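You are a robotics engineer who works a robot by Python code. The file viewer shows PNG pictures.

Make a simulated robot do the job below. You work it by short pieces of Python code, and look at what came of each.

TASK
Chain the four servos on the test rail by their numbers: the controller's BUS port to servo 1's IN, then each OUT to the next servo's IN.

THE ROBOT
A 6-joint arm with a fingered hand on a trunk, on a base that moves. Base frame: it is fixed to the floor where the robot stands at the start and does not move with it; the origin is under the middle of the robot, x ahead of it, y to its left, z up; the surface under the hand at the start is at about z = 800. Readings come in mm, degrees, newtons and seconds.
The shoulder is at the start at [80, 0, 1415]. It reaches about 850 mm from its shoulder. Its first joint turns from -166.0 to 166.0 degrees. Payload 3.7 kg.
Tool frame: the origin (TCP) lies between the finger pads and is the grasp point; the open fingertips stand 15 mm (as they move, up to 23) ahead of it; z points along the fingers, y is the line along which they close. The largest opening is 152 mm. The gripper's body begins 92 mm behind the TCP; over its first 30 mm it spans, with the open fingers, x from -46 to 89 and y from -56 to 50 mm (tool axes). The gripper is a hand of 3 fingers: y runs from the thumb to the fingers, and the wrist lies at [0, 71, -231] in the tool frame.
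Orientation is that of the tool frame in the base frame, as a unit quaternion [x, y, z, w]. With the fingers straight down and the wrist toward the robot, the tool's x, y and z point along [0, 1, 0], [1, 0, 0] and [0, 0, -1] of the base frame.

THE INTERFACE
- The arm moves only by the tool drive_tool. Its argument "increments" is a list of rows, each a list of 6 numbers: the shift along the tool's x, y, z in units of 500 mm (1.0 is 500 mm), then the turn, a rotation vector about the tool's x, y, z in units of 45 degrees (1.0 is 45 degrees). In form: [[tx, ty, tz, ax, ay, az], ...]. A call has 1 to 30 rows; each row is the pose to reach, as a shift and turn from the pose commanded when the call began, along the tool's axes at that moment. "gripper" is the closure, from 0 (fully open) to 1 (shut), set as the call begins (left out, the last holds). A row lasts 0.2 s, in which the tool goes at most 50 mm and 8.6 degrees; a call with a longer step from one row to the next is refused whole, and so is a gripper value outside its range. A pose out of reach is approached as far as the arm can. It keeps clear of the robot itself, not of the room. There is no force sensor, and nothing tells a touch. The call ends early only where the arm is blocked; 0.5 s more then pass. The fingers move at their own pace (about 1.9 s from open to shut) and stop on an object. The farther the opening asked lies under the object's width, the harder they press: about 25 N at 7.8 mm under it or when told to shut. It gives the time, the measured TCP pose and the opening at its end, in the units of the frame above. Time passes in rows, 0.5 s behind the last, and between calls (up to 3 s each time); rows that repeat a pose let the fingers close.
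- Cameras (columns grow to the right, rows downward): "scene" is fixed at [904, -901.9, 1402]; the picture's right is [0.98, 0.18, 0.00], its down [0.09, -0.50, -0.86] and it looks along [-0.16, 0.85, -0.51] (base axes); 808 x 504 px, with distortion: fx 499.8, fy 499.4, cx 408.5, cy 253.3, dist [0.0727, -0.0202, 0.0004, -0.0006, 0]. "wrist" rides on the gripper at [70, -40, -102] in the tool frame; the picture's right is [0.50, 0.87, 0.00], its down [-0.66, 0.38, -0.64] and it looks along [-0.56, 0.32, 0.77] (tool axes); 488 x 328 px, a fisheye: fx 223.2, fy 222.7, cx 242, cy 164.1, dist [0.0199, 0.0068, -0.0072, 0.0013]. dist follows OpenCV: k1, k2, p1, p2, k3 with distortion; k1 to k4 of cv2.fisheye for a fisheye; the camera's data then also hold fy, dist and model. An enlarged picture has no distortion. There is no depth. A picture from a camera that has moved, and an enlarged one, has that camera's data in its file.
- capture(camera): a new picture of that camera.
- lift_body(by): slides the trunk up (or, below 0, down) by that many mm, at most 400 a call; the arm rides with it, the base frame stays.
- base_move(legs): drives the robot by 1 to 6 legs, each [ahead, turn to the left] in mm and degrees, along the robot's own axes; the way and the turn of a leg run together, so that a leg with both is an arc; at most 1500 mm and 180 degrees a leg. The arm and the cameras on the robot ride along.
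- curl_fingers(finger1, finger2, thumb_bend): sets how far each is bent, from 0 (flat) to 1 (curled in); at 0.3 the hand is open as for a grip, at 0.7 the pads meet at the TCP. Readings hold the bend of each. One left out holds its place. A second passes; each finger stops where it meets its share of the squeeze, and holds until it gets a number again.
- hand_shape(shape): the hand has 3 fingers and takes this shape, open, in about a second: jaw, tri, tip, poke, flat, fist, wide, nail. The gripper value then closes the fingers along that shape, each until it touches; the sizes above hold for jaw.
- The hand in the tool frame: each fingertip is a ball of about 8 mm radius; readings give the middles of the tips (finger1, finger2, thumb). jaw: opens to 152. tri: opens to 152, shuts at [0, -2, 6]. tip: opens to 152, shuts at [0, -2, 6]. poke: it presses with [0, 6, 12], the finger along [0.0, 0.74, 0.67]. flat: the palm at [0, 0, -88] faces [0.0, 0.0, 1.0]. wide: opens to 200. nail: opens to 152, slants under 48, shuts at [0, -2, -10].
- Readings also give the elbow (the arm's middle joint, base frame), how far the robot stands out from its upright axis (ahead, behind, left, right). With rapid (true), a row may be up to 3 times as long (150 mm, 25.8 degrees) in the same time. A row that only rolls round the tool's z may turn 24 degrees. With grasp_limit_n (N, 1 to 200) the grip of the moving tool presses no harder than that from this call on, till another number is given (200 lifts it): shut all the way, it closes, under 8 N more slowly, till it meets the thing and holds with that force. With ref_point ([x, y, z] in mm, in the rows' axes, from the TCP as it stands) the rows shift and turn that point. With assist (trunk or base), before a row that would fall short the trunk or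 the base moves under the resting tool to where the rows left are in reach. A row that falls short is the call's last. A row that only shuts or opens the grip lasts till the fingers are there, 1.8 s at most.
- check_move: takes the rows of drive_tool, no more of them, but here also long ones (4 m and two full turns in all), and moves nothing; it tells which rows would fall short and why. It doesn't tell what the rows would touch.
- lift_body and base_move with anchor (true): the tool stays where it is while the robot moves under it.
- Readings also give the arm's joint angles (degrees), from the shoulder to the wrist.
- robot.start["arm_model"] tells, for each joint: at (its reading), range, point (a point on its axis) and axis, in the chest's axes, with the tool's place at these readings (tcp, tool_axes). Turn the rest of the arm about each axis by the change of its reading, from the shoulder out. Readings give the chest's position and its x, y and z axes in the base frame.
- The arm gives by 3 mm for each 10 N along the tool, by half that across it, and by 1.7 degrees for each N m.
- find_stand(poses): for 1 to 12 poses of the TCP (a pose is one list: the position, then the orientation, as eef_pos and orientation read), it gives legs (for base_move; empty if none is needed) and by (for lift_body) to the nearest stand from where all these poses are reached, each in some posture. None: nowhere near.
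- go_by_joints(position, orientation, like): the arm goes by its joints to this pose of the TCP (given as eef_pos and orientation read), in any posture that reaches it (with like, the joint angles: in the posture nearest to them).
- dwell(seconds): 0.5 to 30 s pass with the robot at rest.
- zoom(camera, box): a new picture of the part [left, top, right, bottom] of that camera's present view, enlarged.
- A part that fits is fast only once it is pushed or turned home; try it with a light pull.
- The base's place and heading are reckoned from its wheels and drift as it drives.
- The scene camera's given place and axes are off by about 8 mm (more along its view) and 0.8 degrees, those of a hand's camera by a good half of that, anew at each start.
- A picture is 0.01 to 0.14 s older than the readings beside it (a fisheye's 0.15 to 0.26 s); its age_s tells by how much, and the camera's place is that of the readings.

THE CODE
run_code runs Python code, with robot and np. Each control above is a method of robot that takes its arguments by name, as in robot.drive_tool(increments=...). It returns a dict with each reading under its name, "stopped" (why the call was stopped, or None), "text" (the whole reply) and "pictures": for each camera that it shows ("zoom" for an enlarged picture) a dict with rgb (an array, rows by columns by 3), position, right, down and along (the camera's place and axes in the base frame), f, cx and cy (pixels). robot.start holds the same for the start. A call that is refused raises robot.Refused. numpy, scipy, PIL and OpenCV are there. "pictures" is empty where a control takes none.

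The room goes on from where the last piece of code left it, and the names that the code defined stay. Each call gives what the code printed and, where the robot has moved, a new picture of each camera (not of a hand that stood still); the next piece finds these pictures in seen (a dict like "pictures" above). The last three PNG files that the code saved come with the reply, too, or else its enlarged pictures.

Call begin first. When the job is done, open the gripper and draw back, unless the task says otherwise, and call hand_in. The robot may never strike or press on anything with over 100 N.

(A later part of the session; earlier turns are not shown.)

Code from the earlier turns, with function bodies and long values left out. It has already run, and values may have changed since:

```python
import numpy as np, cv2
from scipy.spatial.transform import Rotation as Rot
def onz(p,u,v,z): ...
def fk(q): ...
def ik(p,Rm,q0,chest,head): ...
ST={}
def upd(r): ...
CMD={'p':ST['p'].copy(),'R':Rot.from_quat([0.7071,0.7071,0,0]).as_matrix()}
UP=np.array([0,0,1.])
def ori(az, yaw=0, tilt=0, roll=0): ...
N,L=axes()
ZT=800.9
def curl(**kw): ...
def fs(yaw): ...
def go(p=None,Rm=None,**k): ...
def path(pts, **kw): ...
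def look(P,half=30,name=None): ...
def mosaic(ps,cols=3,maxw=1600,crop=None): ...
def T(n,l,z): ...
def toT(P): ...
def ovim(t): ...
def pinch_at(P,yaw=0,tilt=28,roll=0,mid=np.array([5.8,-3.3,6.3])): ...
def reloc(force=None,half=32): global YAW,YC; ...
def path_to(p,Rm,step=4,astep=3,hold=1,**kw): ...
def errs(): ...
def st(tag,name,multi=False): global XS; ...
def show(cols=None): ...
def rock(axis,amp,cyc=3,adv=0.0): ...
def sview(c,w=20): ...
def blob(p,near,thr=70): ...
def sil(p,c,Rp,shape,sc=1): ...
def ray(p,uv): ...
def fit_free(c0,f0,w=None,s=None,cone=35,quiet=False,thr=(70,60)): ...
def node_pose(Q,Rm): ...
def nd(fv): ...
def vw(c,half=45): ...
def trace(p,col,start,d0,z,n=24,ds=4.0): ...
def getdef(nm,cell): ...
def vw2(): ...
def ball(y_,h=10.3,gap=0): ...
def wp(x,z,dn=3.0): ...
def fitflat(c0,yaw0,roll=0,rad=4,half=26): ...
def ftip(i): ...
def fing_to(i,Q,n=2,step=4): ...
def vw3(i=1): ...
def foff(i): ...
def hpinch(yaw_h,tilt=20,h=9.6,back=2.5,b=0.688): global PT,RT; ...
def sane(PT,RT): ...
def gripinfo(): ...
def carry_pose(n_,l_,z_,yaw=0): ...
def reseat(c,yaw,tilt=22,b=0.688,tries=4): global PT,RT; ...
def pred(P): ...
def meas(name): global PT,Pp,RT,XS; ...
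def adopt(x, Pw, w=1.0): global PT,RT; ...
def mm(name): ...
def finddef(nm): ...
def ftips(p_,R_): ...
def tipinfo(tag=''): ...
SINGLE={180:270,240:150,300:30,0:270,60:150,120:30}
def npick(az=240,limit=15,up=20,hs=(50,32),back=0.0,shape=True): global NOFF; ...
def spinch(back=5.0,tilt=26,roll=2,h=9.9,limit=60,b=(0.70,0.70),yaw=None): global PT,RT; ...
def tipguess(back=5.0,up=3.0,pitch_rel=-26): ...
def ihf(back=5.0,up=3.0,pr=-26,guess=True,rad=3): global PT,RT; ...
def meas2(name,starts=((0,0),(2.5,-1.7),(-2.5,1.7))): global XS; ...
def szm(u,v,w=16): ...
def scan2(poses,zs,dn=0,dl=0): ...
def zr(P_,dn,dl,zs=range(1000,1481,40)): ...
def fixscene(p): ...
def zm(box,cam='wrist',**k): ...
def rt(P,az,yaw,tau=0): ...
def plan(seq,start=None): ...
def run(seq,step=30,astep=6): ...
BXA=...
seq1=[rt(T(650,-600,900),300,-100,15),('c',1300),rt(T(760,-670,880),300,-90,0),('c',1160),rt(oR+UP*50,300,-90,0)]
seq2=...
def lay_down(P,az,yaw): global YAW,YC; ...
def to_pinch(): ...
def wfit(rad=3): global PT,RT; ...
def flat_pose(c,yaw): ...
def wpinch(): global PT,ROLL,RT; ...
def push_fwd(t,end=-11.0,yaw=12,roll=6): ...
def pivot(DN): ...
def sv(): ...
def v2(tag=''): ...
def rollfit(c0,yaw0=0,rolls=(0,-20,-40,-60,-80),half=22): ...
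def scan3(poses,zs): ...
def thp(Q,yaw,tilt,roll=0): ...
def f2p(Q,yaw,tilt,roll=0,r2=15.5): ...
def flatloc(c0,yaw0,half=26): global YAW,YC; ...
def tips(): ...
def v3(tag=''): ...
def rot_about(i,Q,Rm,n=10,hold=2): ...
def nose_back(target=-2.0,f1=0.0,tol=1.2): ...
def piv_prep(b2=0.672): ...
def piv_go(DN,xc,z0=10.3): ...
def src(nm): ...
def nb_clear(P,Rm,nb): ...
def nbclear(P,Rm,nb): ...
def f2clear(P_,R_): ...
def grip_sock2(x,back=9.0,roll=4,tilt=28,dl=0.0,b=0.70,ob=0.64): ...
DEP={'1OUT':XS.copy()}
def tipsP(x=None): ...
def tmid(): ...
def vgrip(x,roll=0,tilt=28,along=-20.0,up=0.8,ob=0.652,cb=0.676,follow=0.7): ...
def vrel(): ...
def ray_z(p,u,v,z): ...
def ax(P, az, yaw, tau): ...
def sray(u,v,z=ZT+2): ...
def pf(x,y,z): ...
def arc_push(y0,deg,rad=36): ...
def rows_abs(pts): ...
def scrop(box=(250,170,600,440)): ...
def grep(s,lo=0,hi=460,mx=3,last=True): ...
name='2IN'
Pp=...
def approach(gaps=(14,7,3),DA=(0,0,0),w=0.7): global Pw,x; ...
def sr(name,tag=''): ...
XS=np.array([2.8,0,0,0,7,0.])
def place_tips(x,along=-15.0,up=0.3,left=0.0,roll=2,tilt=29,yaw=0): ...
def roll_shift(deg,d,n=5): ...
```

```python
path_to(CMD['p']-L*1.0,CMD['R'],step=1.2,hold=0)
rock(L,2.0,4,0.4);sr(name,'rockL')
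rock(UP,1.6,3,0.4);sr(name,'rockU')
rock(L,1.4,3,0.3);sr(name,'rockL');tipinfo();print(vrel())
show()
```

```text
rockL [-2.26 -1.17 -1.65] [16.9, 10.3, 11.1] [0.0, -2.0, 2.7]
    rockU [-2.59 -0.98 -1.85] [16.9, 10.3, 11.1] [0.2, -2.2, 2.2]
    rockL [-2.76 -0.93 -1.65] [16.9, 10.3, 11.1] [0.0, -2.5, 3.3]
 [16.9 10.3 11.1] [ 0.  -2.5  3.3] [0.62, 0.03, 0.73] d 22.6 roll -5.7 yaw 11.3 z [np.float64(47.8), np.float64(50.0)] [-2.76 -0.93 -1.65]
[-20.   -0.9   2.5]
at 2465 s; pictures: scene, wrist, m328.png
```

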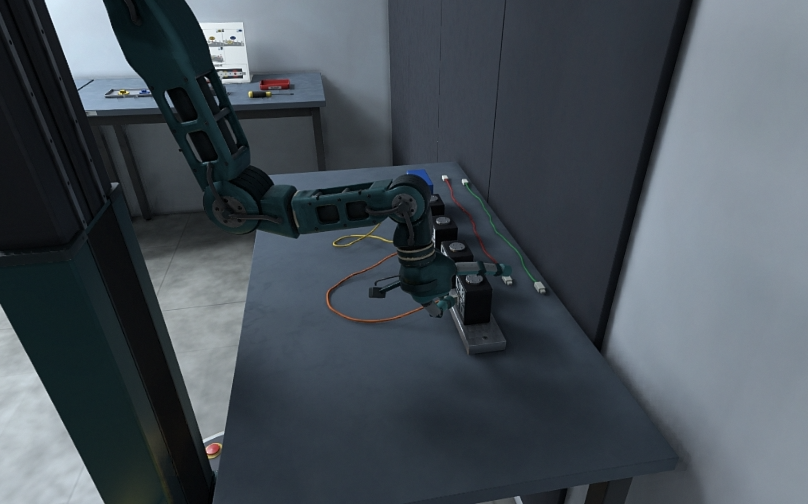

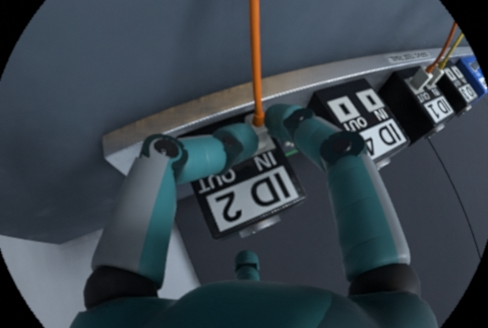

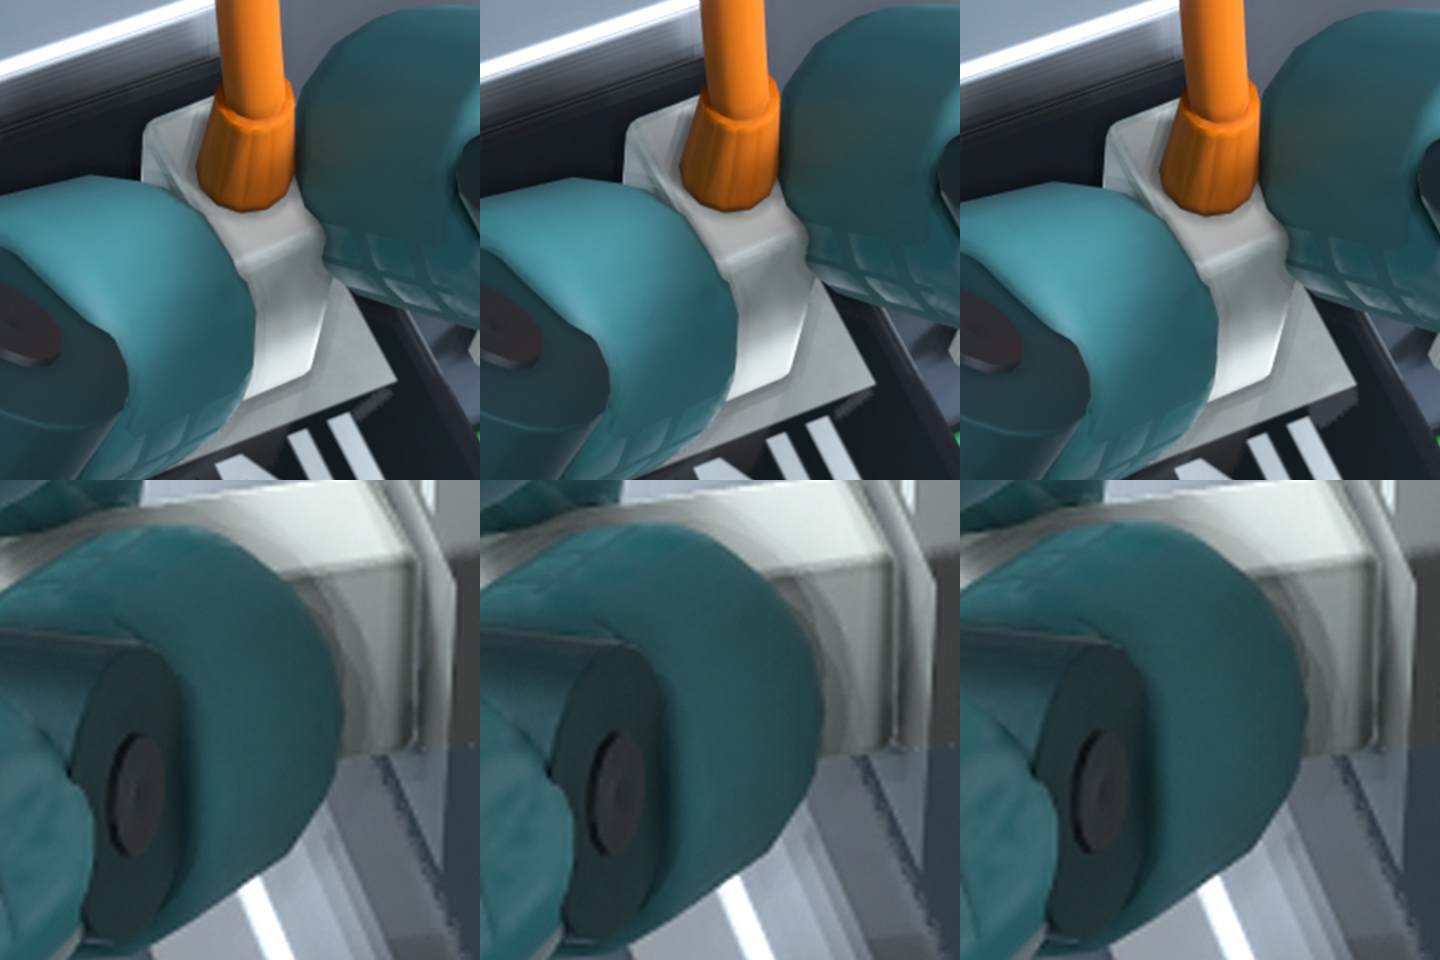

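```python
def let_go(f1=0.595,th=0.62,unload=2.3):
    global XS
    path_to(CMD['p']-N*unload,CMD['R'],step=1.5,hold=1)
    curl(finger1=f1,thumb_bend=th);upd(robot.dwell(seconds=0.5))
    path_to(CMD['p']+UP*18-N*4,CMD['R'],step=4,hold=1)
    path_to(*pinch_at(Pp-N*32+UP*32,0,28,4),step=5,astep=4,hold=2);upd(robot.dwell(seconds=0.6))
    XS=np.array([8,0,0,0,0,-2.]);st('free',name,True);sr(name);DEP[name]=XS.copy()
let_go();show()
```

```text
tips [[25.1, 13.9, 6.5], [-99.3, 56.4, -12.3], [-0.6, -24.6, 6.1]] [0.59, 0.03, 0.62]
2IN depth 8.0  l -0.1 z 0.3  yaw 0.6 pitch -0.2 roll -1.3 score 198 [157, 86] port [ 0.3 -1.4  0.7]
    free [ 0.41 -0.19 -1.  ] [24.7, 15.0, 6.7] [-0.3, -23.1, 6.1]
     [ 0.41 -0.19 -1.  ] [24.7, 15.0, 6.7] [-0.3, -23.1, 6.1]
at 2471 s; pictures: scene, wrist, m329.png
```

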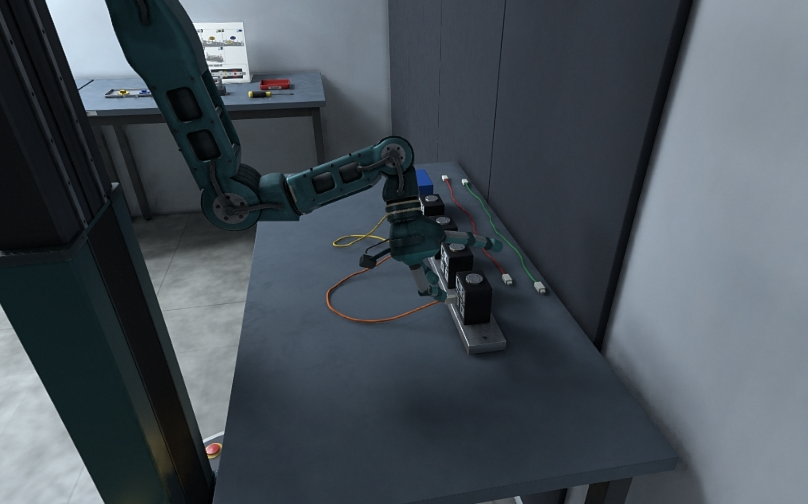

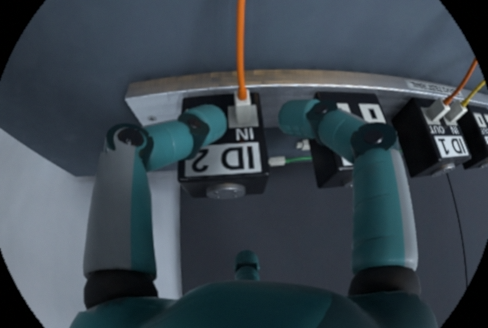

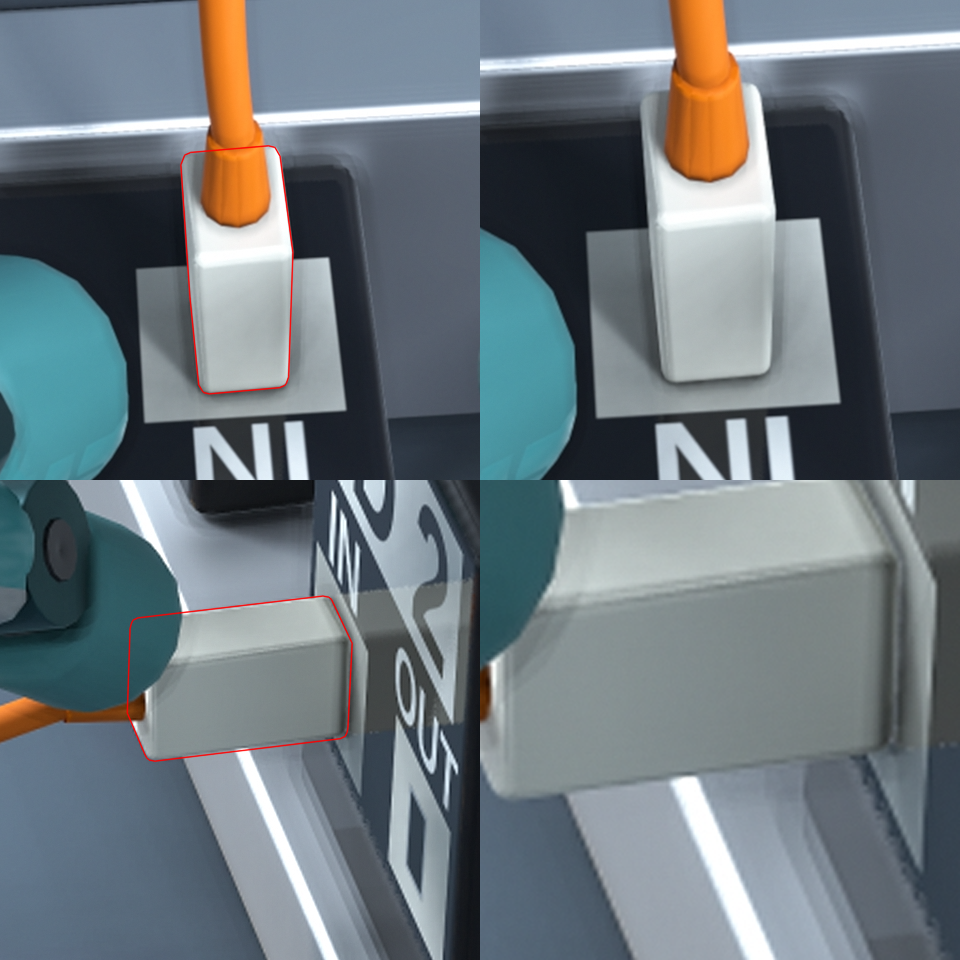

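```python
def pseq(seq):
    for s in seq:
        if isinstance(s[0],str): print(s)
        else:
            f=s[1]@np.array([np.cos(np.radians(300)),np.sin(np.radians(300)),0]);z=s[1][:,2]
            print(np.round(toT(s[0])),'yaw300 %.0f'%np.degrees(np.arctan2(f@L,f@N)),'tilt %.0f'%np.degrees(np.arccos(-z[2])))
pseq(seq1);print();pseq(seq2)
p=szm(522,283,30);mosaic([p],1)
```

```text
[ 650. -600.  900.] yaw300 -100 tilt 15
('c', 1300)
[ 760. -670.  880.] yaw300 -90 tilt 0
('c', 1160)
[ 834. -677.  851.] yaw300 -90 tilt 0

[ 834. -677.  801.] yaw300 -90 tilt 0
[ 800. -715.  823.] yaw300 -105 tilt 0
[ 700. -730.  829.] yaw300 -135 tilt 12
('c', 1380)
[ 610. -690.  833.] yaw300 -163 tilt 22
('c', 1470)
[ 600. -560.  836.] yaw300 166 tilt 28
[ 610. -400.  836.] yaw300 134 tilt 28
[ 550. -230.  836.] yaw300 129 tilt 25
[ 440. -100.  826.] yaw300 135 tilt 15
[ 440. -100.  801.] yaw300 135 tilt 0
at 2471 s; pictures: m330.png
```

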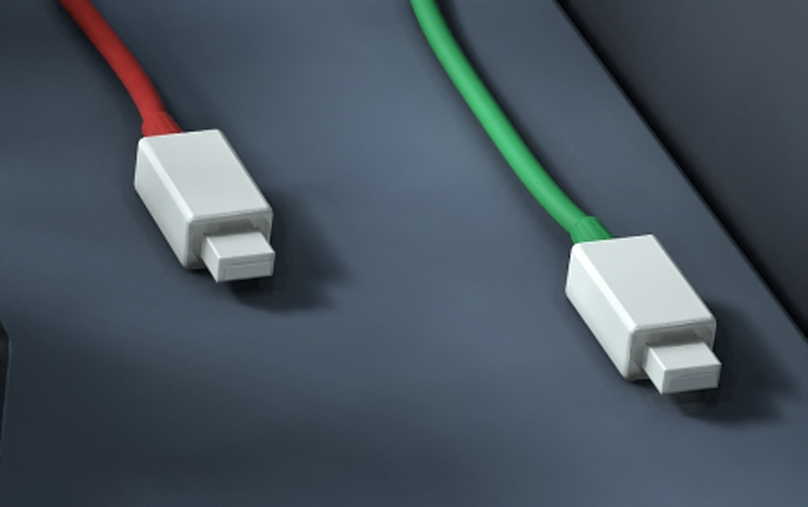

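```python
rR=onz(p,205,173,ZT+10)-UP*5;gR=onz(p,642,281,ZT+10)-UP*5;print(toT(rR),toT(gR))
print(src('fk'));print(src('fkw'))
def arm_pts(q,ch):
    Rc=Rot.from_euler('z',ST['head'],degrees=True).as_matrix();a,b,pts=fk(q);return [np.round(toT(ch+Rc@np.array(x))).astype(int).tolist() for x in pts]
print(arm_pts(ST['q'],ST['chest']),toT(np.array(ST['r']['elbow'])))
for z in (1100,1160,1220,1280):
    ch=ST['chest'].copy();ch[2]=z
    for az in (300,240,0,120,180):
        q,e=ik(rR-UP*6,ori(az,-90,0),np.array([0,30,0,60,-20,-100,-90.]),ch,ST['head'])
        print(z,az,round(e),np.round(q).astype(int),arm_pts(q,ch)[3],arm_pts(q,ch)[5])
```

```text
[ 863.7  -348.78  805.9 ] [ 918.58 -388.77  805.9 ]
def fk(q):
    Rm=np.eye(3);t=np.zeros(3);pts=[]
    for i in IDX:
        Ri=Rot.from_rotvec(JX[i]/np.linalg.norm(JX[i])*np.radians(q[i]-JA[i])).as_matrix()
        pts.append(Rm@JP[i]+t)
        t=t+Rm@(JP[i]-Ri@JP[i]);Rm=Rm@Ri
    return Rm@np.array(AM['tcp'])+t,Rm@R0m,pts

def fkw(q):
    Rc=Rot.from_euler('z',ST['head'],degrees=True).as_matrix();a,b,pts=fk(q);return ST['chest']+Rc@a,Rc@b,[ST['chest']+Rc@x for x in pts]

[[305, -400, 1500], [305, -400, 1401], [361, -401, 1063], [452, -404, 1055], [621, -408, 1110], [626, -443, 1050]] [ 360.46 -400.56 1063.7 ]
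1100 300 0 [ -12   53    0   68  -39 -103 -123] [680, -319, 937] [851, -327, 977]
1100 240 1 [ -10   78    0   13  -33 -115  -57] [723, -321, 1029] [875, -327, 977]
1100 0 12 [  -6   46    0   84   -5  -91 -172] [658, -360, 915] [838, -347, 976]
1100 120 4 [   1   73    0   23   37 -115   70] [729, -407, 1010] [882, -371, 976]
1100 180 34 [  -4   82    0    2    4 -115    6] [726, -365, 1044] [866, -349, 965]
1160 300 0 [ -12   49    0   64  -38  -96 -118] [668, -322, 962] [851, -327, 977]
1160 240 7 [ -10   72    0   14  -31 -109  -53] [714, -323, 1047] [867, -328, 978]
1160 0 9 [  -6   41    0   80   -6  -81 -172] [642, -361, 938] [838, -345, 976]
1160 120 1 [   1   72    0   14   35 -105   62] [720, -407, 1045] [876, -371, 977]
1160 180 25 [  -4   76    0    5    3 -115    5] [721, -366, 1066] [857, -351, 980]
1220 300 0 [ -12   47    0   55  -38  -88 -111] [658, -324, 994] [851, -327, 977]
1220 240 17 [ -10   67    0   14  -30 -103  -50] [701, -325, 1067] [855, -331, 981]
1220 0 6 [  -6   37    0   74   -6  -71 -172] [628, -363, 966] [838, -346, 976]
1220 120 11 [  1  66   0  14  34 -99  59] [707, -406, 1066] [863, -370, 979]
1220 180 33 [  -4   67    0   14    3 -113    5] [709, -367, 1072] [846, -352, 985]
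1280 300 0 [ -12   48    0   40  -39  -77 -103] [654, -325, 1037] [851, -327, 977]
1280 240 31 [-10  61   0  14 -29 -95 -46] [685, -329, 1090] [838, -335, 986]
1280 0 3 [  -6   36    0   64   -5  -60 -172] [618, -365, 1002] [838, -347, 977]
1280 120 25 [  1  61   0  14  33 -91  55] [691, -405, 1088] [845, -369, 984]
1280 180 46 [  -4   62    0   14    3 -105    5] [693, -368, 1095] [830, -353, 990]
at 2471 s; pictures: none, as the robot has not moved
```

```python
seq=[(T(690,-480,925),ori(150,10,24)),rt(T(730,-500,960),300,-110,12),rt(T(810,-450,965),300,-92,0),('c',1320),rt(T(864,-380,940),300,-90,0),('c',1255),rt(rR+UP*48,300,-90,0)]
ok,_=plan(seq);print(ok)
print(robot.check_move(increments=rows_abs(seq[:3]))['text'][:300])
```

```text
[ 690 -480  925] err 0.0 [   6    5    0  111  -33 -103  -80] clear 26
[ 730 -500  960] err 0.0 [   4   15    0  105  -40  -95 -112] clear 24
[ 810 -450  965] err 0.0 [  -1   33    0   78  -35  -90 -123] clear 40
chest 1320 err 0.0 [  -1   38    0   87  -36 -102 -132]
[ 864 -380  940] err 0.0 [  -8   47    0   64  -37  -93 -119] clear 26
chest 1255 err 0.0 [  -8   51    0   70  -38 -101 -125]
[ 864 -349  854] err 0.0 [ -12   47    0   58  -38  -91 -113] clear 16
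True
every row is in reach
fingertips at the last pose, as now bent (base frame): [[897.0, -126.0, 958.0], [946.0, -4.0, 975.0], [942.0, -131.0, 958.0]]
at 2471 s; pictures: scene, wrist
```

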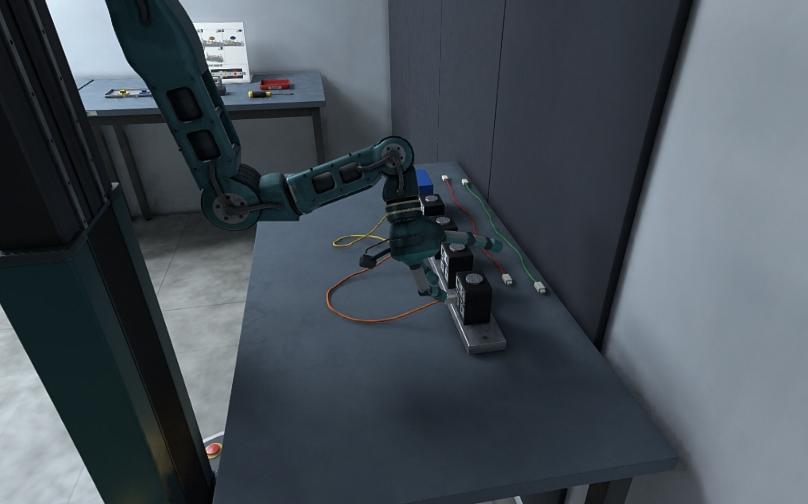

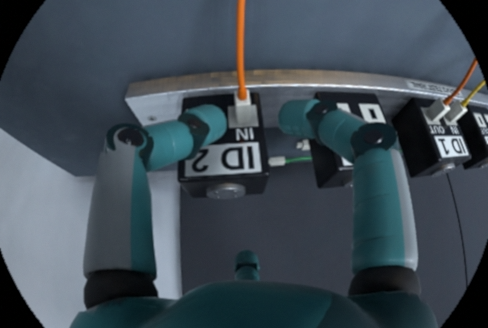

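```python
run(seq[:1],step=15,astep=5)
go(CMD['p']+UP*25,step=15,hold=1,quiet=True)
run(seq[1:3],step=25,astep=6)
upd(robot.hand_shape(shape='nail'));go(CMD['p'],hold=8,gripper=0.72,grasp_limit_n=30,quiet=True)
ok,_=plan(seq[3:]);assert ok
run(seq[3:],step=20)
YC=rR.copy();YAW=-90
t=reloc(half=40);mosaic([ovim(t)],1);print(toT(np.array(ST['r']['elbow'])),errs())
```

```text
chest 1320 err 0.0 [  -1   38    0   87  -36 -102 -132]
[ 864 -380  940] err 0.0 [  -8   47    0   64  -37  -93 -119] clear 42
chest 1255 err 0.0 [  -8   51    0   70  -38 -101 -125]
[ 864 -349  854] err 0.0 [ -12   47    0   58  -38  -91 -113] clear 8
tcp(T) [ 811.1  -448.36  963.9 ] err [ 1.1   1.64 -1.1 ] 0.33 deg q [  -1.6   38.3    0.    86.2  -36.3 -101.6 -131.3] open 41.7
chest [ 361.3 -286.4 1322.1]
tcp(T) [ 864.84 -377.96  938.4 ] err [ 0.84  2.04 -1.6 ] 0.27 deg q [  -8.9   51.3    0.    68.8  -37.7 -100.9 -124.9] open 41.7
chest [ 362.  -285.7 1253.9]
plug [ 865.2  -353.5   805.96] [-89.81   1.46  -0.58] 0.037 0.99
[ 571.07 -343.38 1050.4 ] (array([-0.75,  0.37, -2.  ]), array([-0.03,  0.34,  0.09]))
at 2487 s; pictures: scene, wrist, m331.png
```

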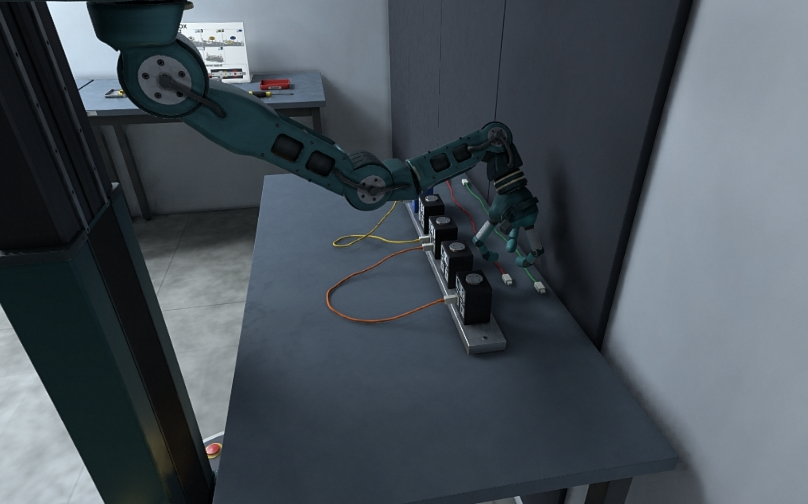

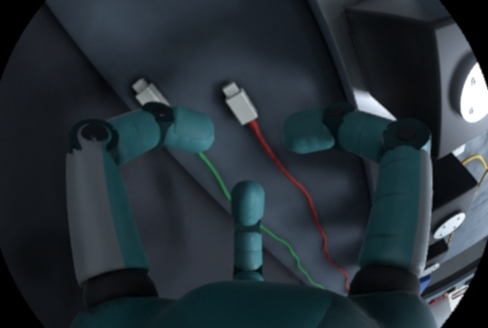

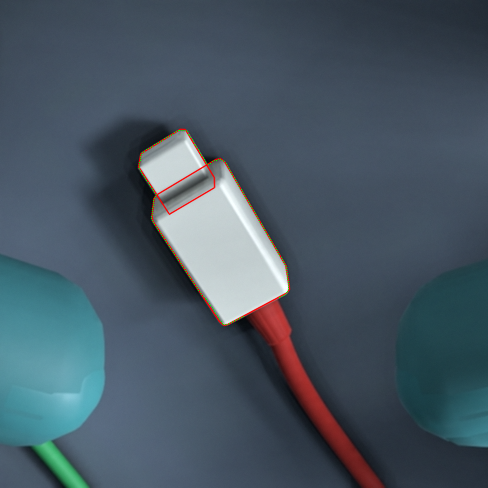

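```python
def npick(az=240,limit=15,up=20,hs=(50,32),back=0.0,shape=True,op=0.72):
    global NOFF
    if shape: upd(robot.hand_shape(shape='nail'))
    for k,h in enumerate(hs):
        go(YC+UP*h,ori(az,YAW,0),hold=8 if k==0 else 2,quiet=True,**(dict(gripper=op,grasp_limit_n=30) if k==0 else {}))
        t=reloc(force=0,half=34)
    print('open tips',ST['r']['fingertips'],ST['r']['opening'])
    Rm=ori(az,YAW,0);a=np.radians(SINGLE[az]);NOFF=4.6*np.array([np.cos(a),np.sin(a),0]);G=YC-Rm@NOFF-fs(YAW)[0]*back;G[2]=ZT-1.0
    go(G+UP*12,Rm,step=10,quiet=True);go(G,Rm,step=4,hold=1,quiet=True);print(errs()[0])
    r=go(G,Rm,hold=8,gripper=1.0,grasp_limit_n=limit,quiet=True)
    r=go(G+UP*up,Rm,step=6,hold=1,quiet=True);print(r['fingertips'],r['opening'])
    return t
t=npick(300,limit=10,hs=(42,32),shape=False,op=0.77)
upd(robot.dwell(seconds=0.5));mosaic([ovim(t),look(CMD['p'],30),sview(CMD['p'],25)],3,1600)
```

```text
plug [ 864.59 -354.35  806.54] [-89.48   0.53  -1.05] 0.03 1.0
plug [ 864.73 -354.47  806.52] [-89.79   0.82  -0.42] 0.03 0.99
open tips [[22.0, 12.9, -10.0], [-21.7, 13.4, -9.7], [0.4, -26.0, -10.4]] 34.1
[-1.19  2.6  -1.1 ]
[[14.8, 9.3, -9.9], [-13.7, 7.3, -10.1], [-0.7, -17.9, -10.8]] 19.4
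at 2496 s; pictures: scene, wrist, m332.png
```

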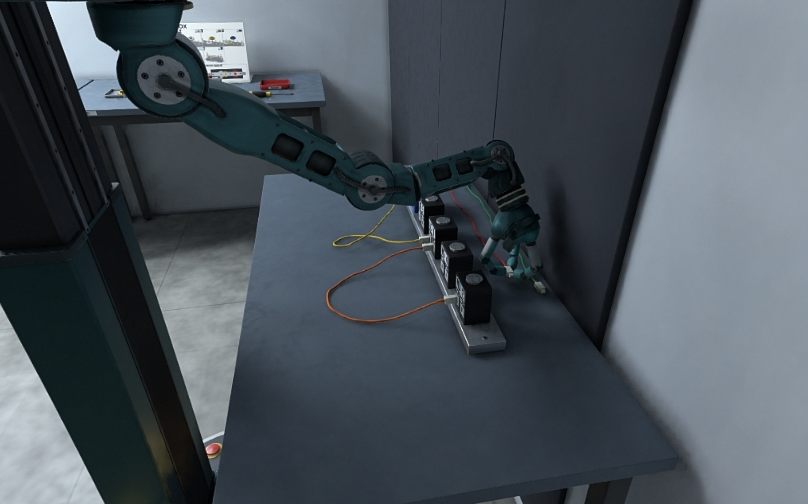

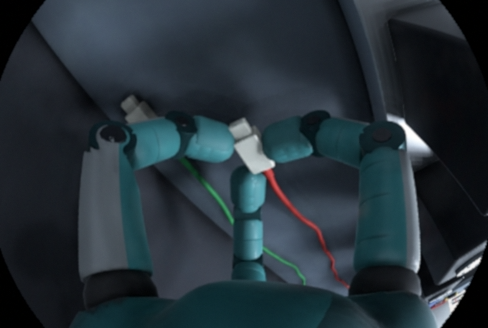

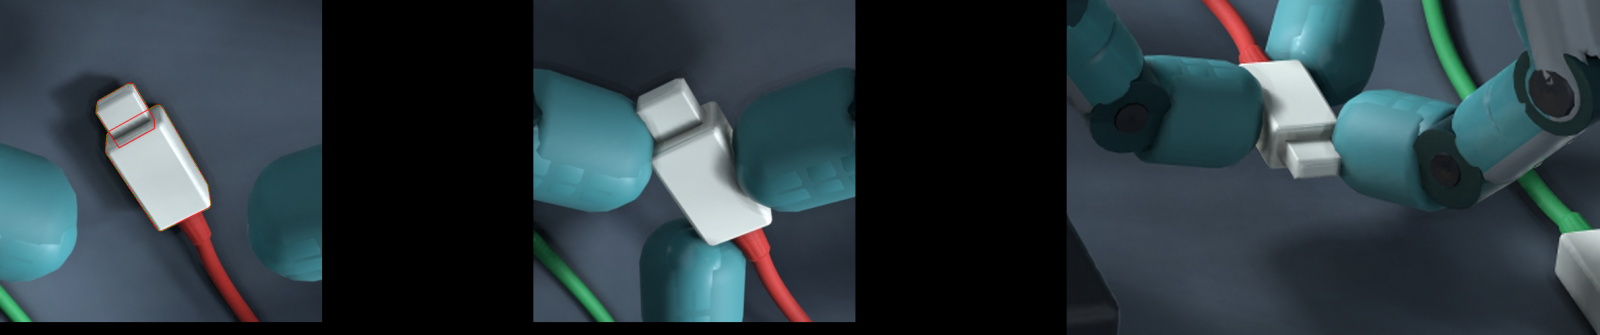

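```python
sq=[rt(T(866,-430,ZT+26),300,-90),rt(T(860,-600,ZT+26),300,-92),rt(T(815,-700,ZT+25),300,-105),rt(T(700,-730,ZT+28),300,-135,12),('c',1380),rt(T(610,-690,ZT+32),300,-165,22),('c',1470),rt(T(600,-560,ZT+38),300,-195,28)]
ok,_=plan(sq);assert ok
run(sq[:3],step=20,astep=5);a=scrop((380,170,640,420))
run(sq[3:],step=20,astep=5);print(ST['r']['fingertips'])
mosaic([a,look(CMD['p'],30)],2)
```

```text
[ 866 -430  827] err 0.0 [  -3   44    0   58  -35  -83 -119] clear 13
[ 860 -600  827] err 0.0 [  15   48    0   51  -30  -72 -130] clear 10
[ 815 -700  826] err 0.0 [  26   49    0   49  -31  -72 -127] clear 68
[ 700 -730  829] err 0.0 [  32   28    0   87  -38  -90 -112] clear 117
chest 1380 err 0.0 [ 32  26   0  63 -42 -69 -95]
[ 610 -690  833] err 0.0 [ 34   7   0  91 -40 -87 -72] clear 127
chest 1470 err 0.0 [ 34  10   0  68 -43 -72 -58]
[ 600 -560  839] err 0.0 [ 21  -3   0  87 -23 -91 -29] clear 103
tcp(T) [ 699.39 -728.63  828.1 ] err [-0.61  1.37 -0.8 ] 0.39 deg q [ 31.9  25.9   0.   63.5 -42.  -69.7 -94.6] open 19.5
chest [ 362.7 -286.  1378.3]
tcp(T) [ 609.57 -688.72  832.9 ] err [-0.43  1.28  0.  ] 0.30 deg q [ 33.2   9.8   0.   67.8 -43.3 -71.4 -58.2] open 19.6
chest [ 363.2 -286.3 1471.7]
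[[15.6, 8.8, -10.3], [-14.7, 7.8, -10.6], [-0.7, -17.9, -10.8]]
at 2512 s; pictures: scene, wrist, m333.png
```

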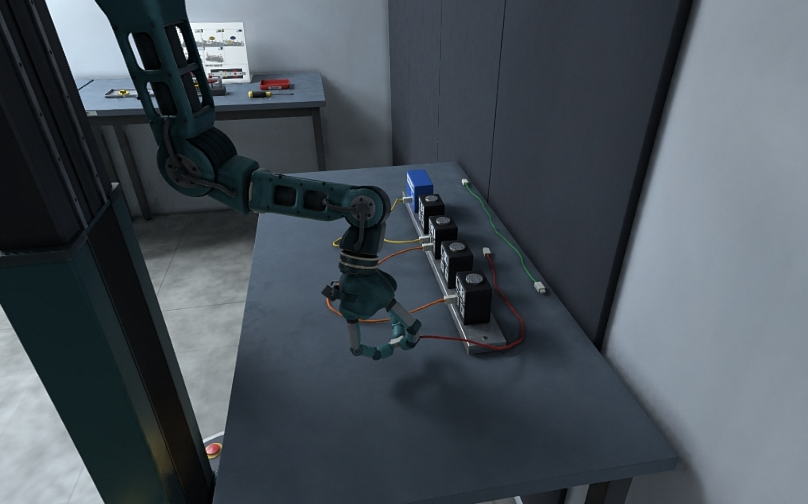

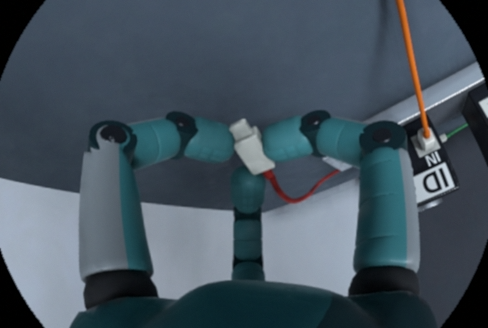

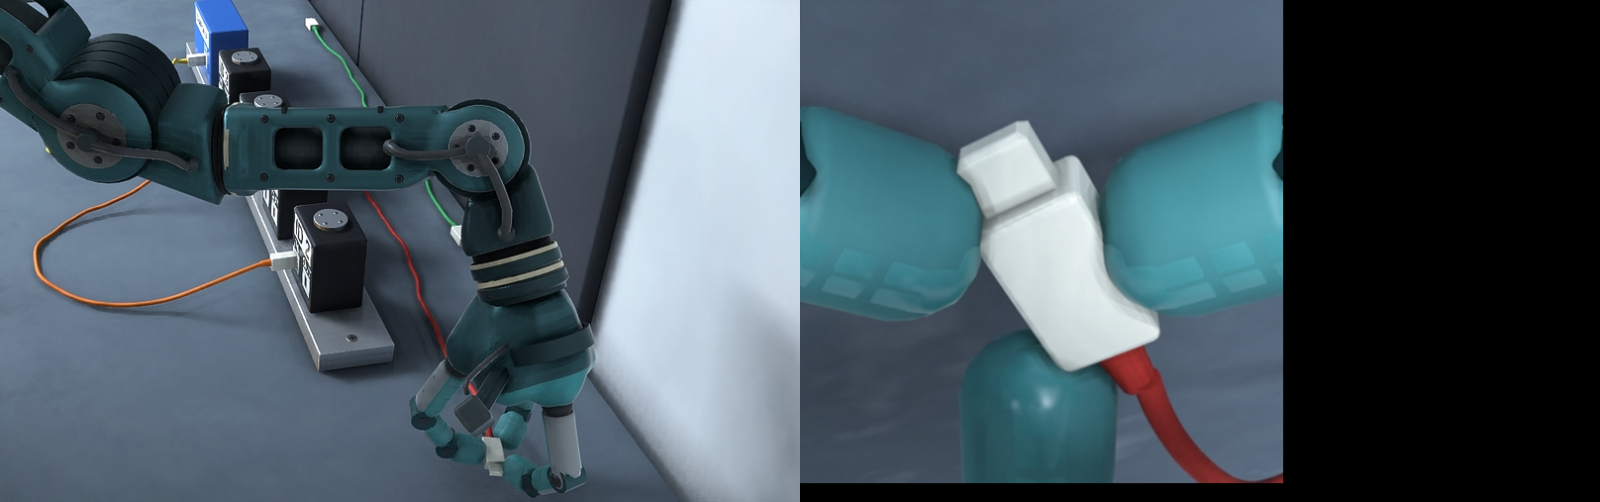

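```python
sq=[rt(T(565,-480,ZT+42),300,-208,24),rt(T(560,-385,ZT+42),300,-222,26),rt(T(500,-300,ZT+36),300,-215,22),rt(T(450,-200,ZT+24),300,-220,15)]
ok,_=plan(sq);assert ok
print(robot.check_move(increments=rows_abs(sq))['text'][:200])
A=[]
for s in sq[:3]: run([s],step=15,astep=5);A.append(scrop((300,210,600,400)))
print(ST['r']['fingertips']);mosaic(A,2,1600)
```

```text
[ 565 -480  843] err 0.0 [  13   -9    0   96  -10 -102  -14] clear 118
[ 560 -385  843] err 0.0 [   1  -13    0   99    9 -100    9] clear 131
[ 500 -300  837] err 0.0 [-19 -17   0 101  16 -99  22] clear 162
[ 450 -200  825] err 0.0 [-41 -11   0  93  30 -94  46] clear 212
every row is in reach
fingertips at the last pose, as now bent (base frame): [[501.0, -2.0, 838.0], [506.0, -31.0, 833.0], [478.0, -22.0, 831.0]]
[[15.6, 8.8, -10.3], [-14.7, 7.8, -10.6], [-0.7, -17.9, -10.8]]
at 2518 s; pictures: scene, wrist, m334.png
```

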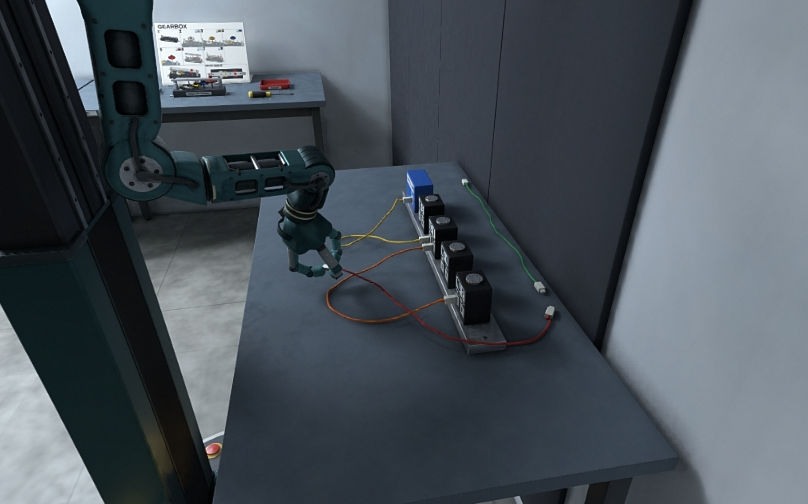

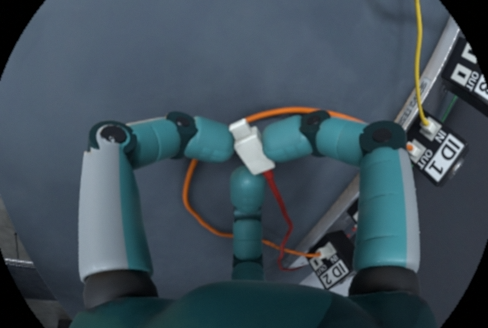

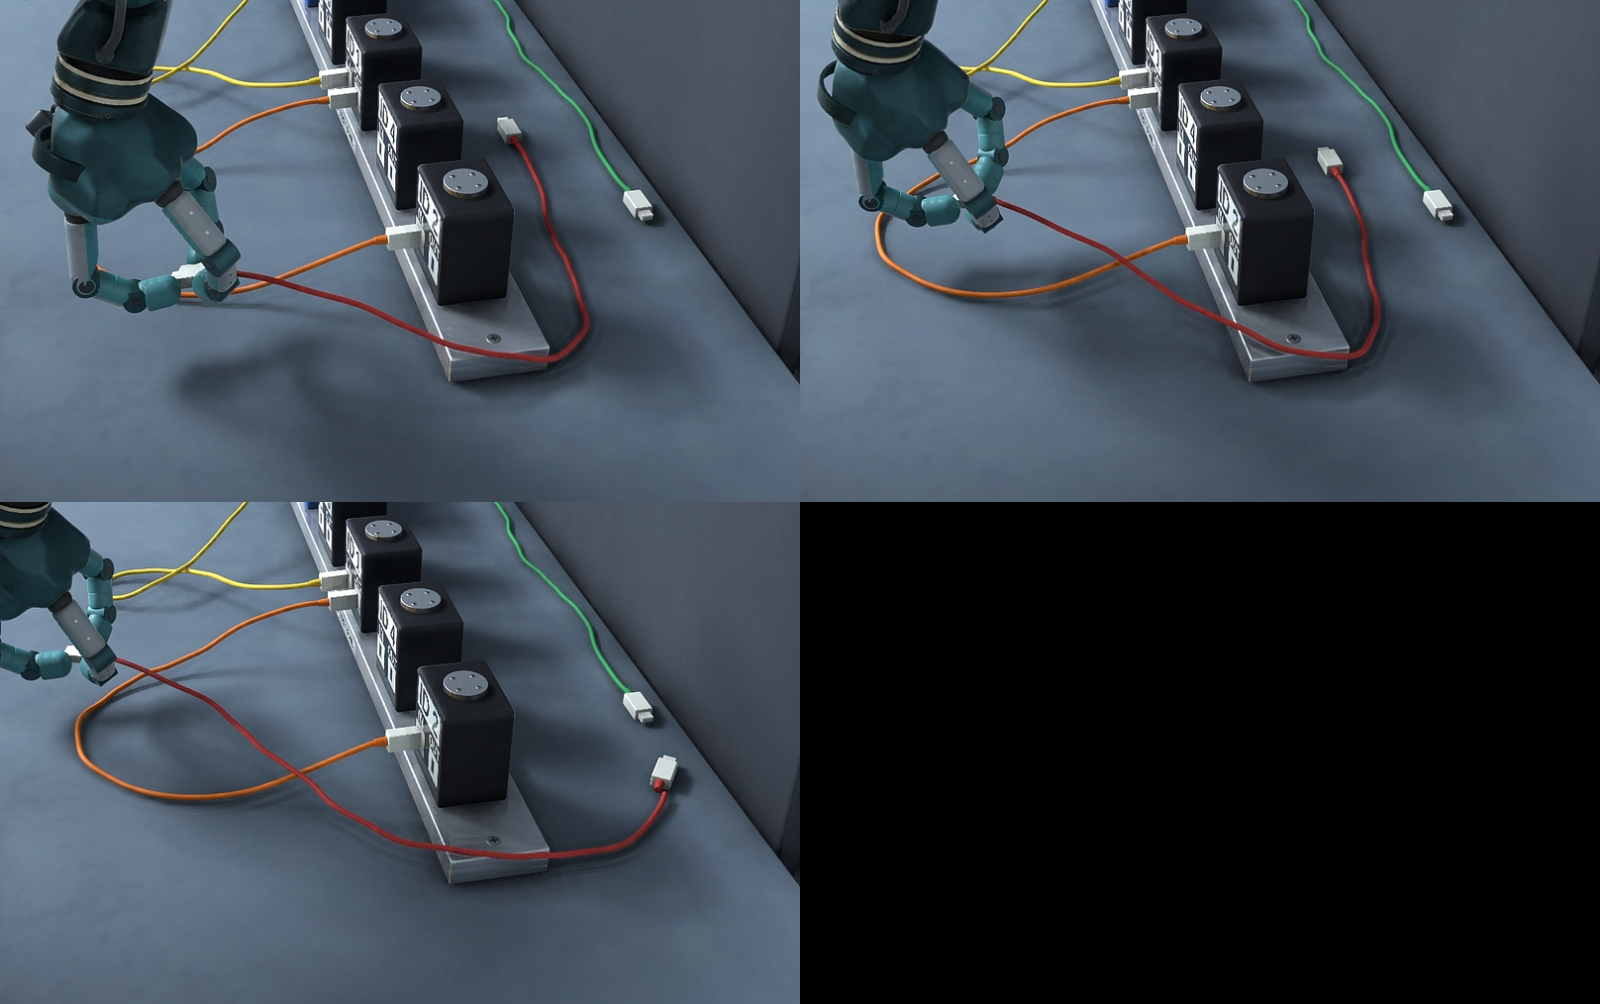

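```python
run(sq[3:],step=15,astep=5)
sq=[rt(T(450,-197,ZT+12),300,-220,0),rt(T(450,-197,ZT+0.3),300,-220,0)]
ok,_=plan(sq+[rt(T(450,-197,ZT+35),300,-220,0)]);assert ok
run(sq[:1],step=8);run(sq[1:],step=4)
go(CMD['p'],hold=6,gripper=0.72,grasp_limit_n=30,quiet=True)
go(CMD['p']+UP*35,step=10,hold=1,quiet=True)
YC=T(450,-197,ZT+5);YAW=140;t=reloc(half=36);RR_=(YC.copy(),YAW)
p=szm(540,337,24);mosaic([ovim(t),p],2,1600)
```

```text
[ 450 -197  813] err 0.0 [ -41    0    0   78   31 -104   52] clear 193
[ 450 -197  801] err 0.0 [ -41    1    0   74   31 -101   51] clear 187
[ 450 -197  836] err 0.0 [ -41   -1    0   84   32 -108   55] clear 196
plug [ 452.28 -196.48  807.05] [130.19   0.19  -3.15] 0.065 0.79
at 2527 s; pictures: scene, wrist, m335.png
```

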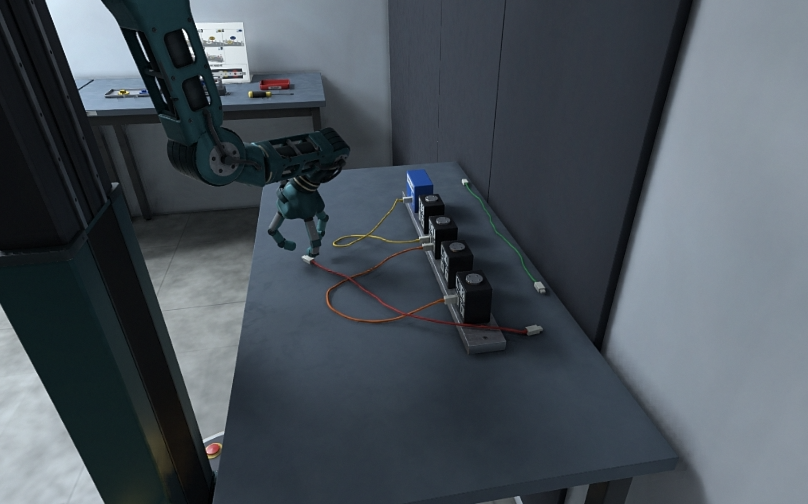

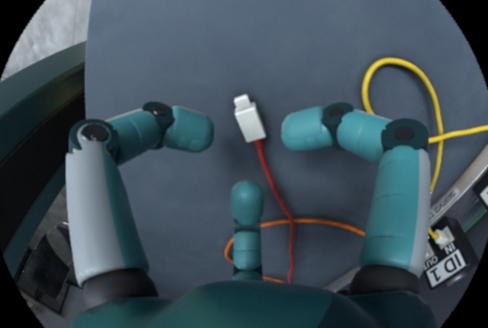

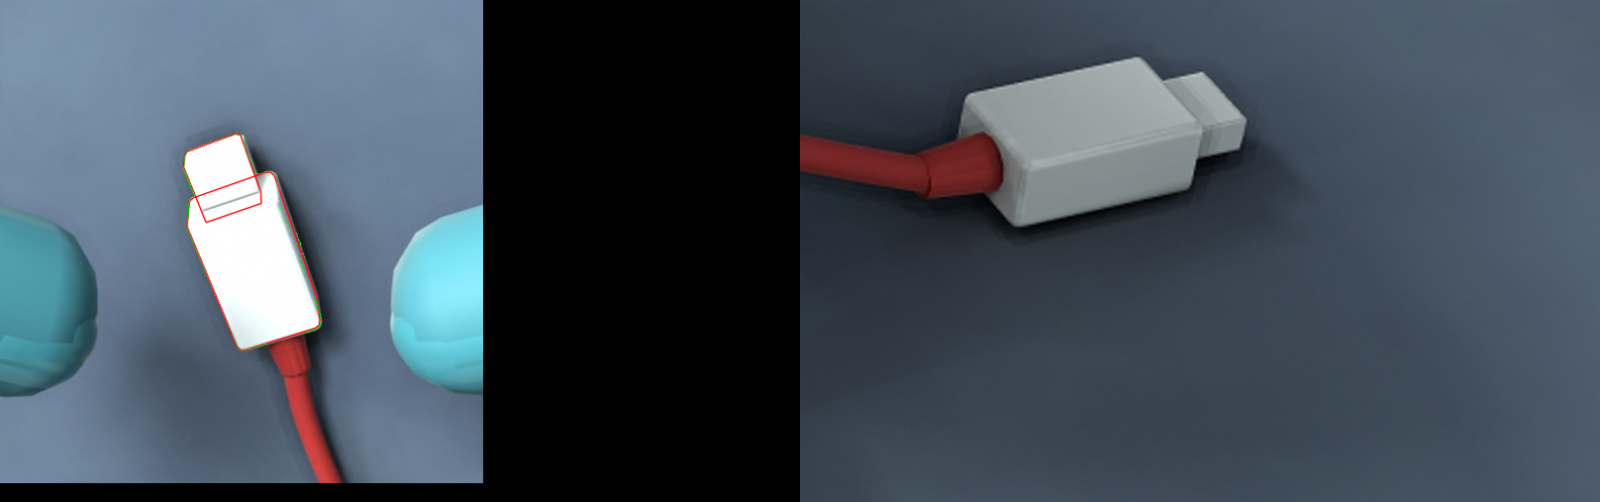

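```python
F=onz(p,285*808/800,112*808/800,ZT+10)-UP*5;print(toT(F))
seq=[rt(T(520,-300,865),300,-205,24),rt(T(600,-480,885),300,-170,28),rt(T(680,-620,920),240,-55,15),('c',1330),rt(F+UP*115-L*45,240,-25,0),('c',1220),rt(F+UP*45-L*8,240,-5,0)]
ok,_=plan(seq);assert ok
print(robot.check_move(increments=rows_abs(seq[:3]))['text'][:200])
run(seq);YC=F.copy();YAW=10
t=reloc(half=40);mosaic([ovim(t)],1)
```

```text
[ 852.05 -513.92  805.9 ]
[ 520 -300  865] err 0.0 [ -21  -15    0  107   10 -106   16] clear 167
[ 600 -480  885] err 0.0 [  3 -10   0 103 -30 -97 -38] clear 76
[ 680 -620  920] err 0.0 [  22    7    0   90  -40  -67 -105] clear 47
chest 1330 err 0.0 [  22   13    0  114  -36  -91 -124]
[ 852 -559  921] err 0.0 [  12   43    0   65  -27  -78 -138] clear 42
chest 1220 err 0.0 [  12   50    0   75  -26  -94 -146]
[ 852 -522  851] err 0.0 [  10   41    0   78  -16  -82 -158] clear 30
every row is in reach
fingertips at the last pose, as now bent (base frame): [[834.0, -319.0, 922.0], [878.0, -297.0, 932.0], [875.0, -348.0, 933.0]]
tcp(T) [ 679.06 -618.19  921.  ] err [-0.94  1.81  1.  ] 0.49 deg q [  21.1   12.8    0.   114.2  -36.8  -91.1 -124.3] open 41.1
chest [ 361.3 -285.8 1329.3]
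tcp(T) [ 850.42 -556.72  921.  ] err [-1.63  2.21  0.1 ] 0.26 deg q [  11.1   49.7    0.    75.9  -27.   -94.  -145.5] open 41.1
chest [ 361.6 -285.8 1221.9]
plug [ 852.43 -519.92  804.48] [12.16  1.34 -5.58] 0.032 0.98
at 2541 s; pictures: scene, wrist, m336.png
```

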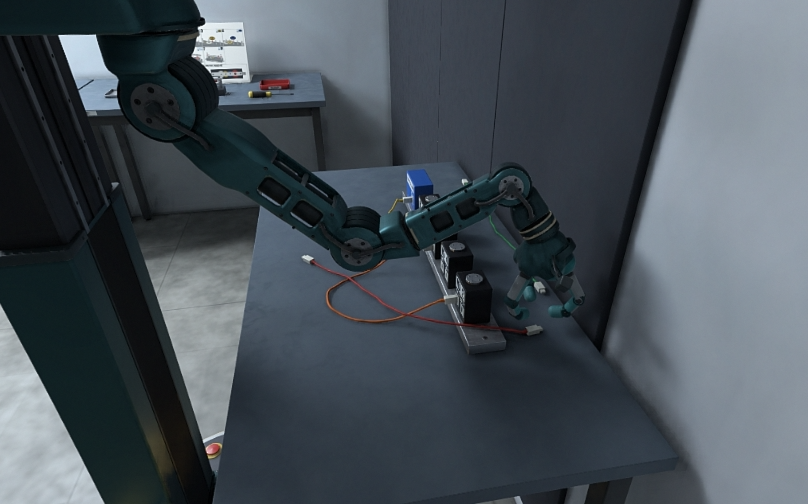

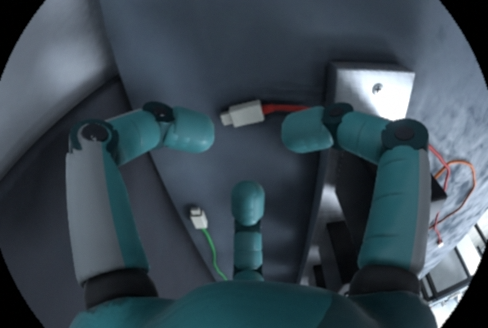

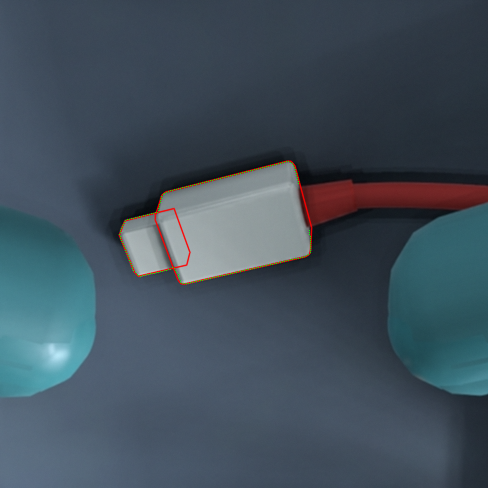

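```python
def armclear(q,ch,r=45):
    P=np.array(arm_pts(q,ch),float);Y=[P[i]+(P[i+1]-P[i])*u for i in (2,3,4) for u in np.linspace(0,1,8)];Y=np.array(Y);m=1e9
    for lo,hi in BXA+[((300,-800,0),(960,600,801))]:
        d=np.linalg.norm(np.maximum(np.maximum(np.array(lo)-Y,Y-np.array(hi)),0),axis=1)-r;m=min(m,d.min())
    return round(m)
print(armclear(ST['q'],ST['chest']),arm_pts(ST['q'],ST['chest']))
for z in (1220,1260,1300):
    ch=ST['chest'].copy();ch[2]=z
    for yaw in (4,8,12):
        for h in (-6,32):
            q,e=ik(YC+UP*h,ori(240,yaw,0),ST['q'],ch,ST['head']);print(z,yaw,h,round(e,1),np.round(q).astype(int),armclear(q,ch))
```

```text
77 [[304, -400, 1320], [304, -400, 1222], [550, -439, 987], [640, -453, 996], [794, -477, 1081], [831, -503, 1027]]
1220 4 -6 0.0 [  11   38    0   73  -10  -72 -165] 43
1220 4 32 0.0 [  11   40    0   78  -10  -78 -166] 71
1220 8 -6 0.0 [  11   37    0   73   -7  -71 -169] 43
1220 8 32 0.0 [  11   39    0   78   -7  -78 -170] 71
1220 12 -6 4.7 [  11   37    0   73   -6  -71 -172] 43
1220 12 32 6.8 [  11   39    0   78   -6  -78 -172] 71
1260 4 -6 0.0 [  11   36    0   66  -11  -64 -163] 43
1260 4 32 0.0 [  11   37    0   73  -10  -71 -165] 76
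1260 8 -6 0.0 [  11   36    0   67   -8  -64 -168] 43
1260 8 32 0.0 [  11   37    0   73   -7  -71 -169] 76
1260 12 -6 2.6 [  12   36    0   67   -5  -63 -172] 43
1260 12 32 4.6 [  11   37    0   73   -6  -71 -172] 76
1300 4 -6 0.0 [  11   36    0   58  -12  -56 -161] 43
1300 4 32 0.0 [  11   36    0   66  -11  -64 -163] 76
1300 8 -6 0.0 [  11   36    0   58   -9  -55 -167] 43
1300 8 32 0.0 [  11   36    0   67   -8  -63 -168] 76
1300 12 -6 0.3 [  12   36    0   59   -5  -55 -172] 43
1300 12 32 2.4 [  12   36    0   67   -5  -63 -172] 76
at 2541 s; pictures: none, as the robot has not moved
```

```python
def npick(az=240,limit=15,up=20,hs=(50,32),back=0.0,shape=True,op=0.72,ymax=999,ymin=-999):
    global NOFF
    if shape: upd(robot.hand_shape(shape='nail'))
    for k,h in enumerate(hs):
        go(YC+UP*h,ori(az,np.clip(YAW,ymin,ymax),0),hold=8 if k==0 else 2,quiet=True,**(dict(gripper=op,grasp_limit_n=30) if k==0 else {}))
        t=reloc(force=0,half=34)
    Rm=ori(az,np.clip(YAW,ymin,ymax),0);a=np.radians(SINGLE[az]);NOFF=4.6*np.array([np.cos(a),np.sin(a),0]);G=YC-Rm@NOFF-fs(YAW)[0]*back;G[2]=ZT-1.0
    go(G+UP*12,Rm,step=10,hold=1,quiet=True);e=(ST['p']-CMD['p'])*[0.6,0.6,0];G=G-e;go(G,Rm,step=4,hold=1,quiet=True);print(errs()[0])
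    r=go(G,Rm,hold=8,gripper=1.0,grasp_limit_n=limit,quiet=True)
    r=go(G+UP*up,Rm,step=6,hold=1,quiet=True);print(r['fingertips'],r['opening'])
    return t
t=npick(240,limit=10,hs=(42,32),shape=False,op=0.75,ymax=7.5)
upd(robot.dwell(seconds=0.5));mosaic([ovim(t),look(CMD['p'],30),sview(CMD['p']+UP*8,25)],3,1600)
```

```text
plug [ 851.66 -520.68  806.69] [ 8.65 -3.52 -1.01] 0.024 1.0
plug [ 852.14 -521.07  807.52] [ 8.93 -1.02 -1.59] 0.019 1.0
[-2.43  0.7  -2.3 ]
[[14.2, 7.9, -11.2], [-14.0, 8.0, -10.7], [-0.1, -17.2, -10.9]] 19.8
at 2549 s; pictures: scene, wrist, m337.png
```

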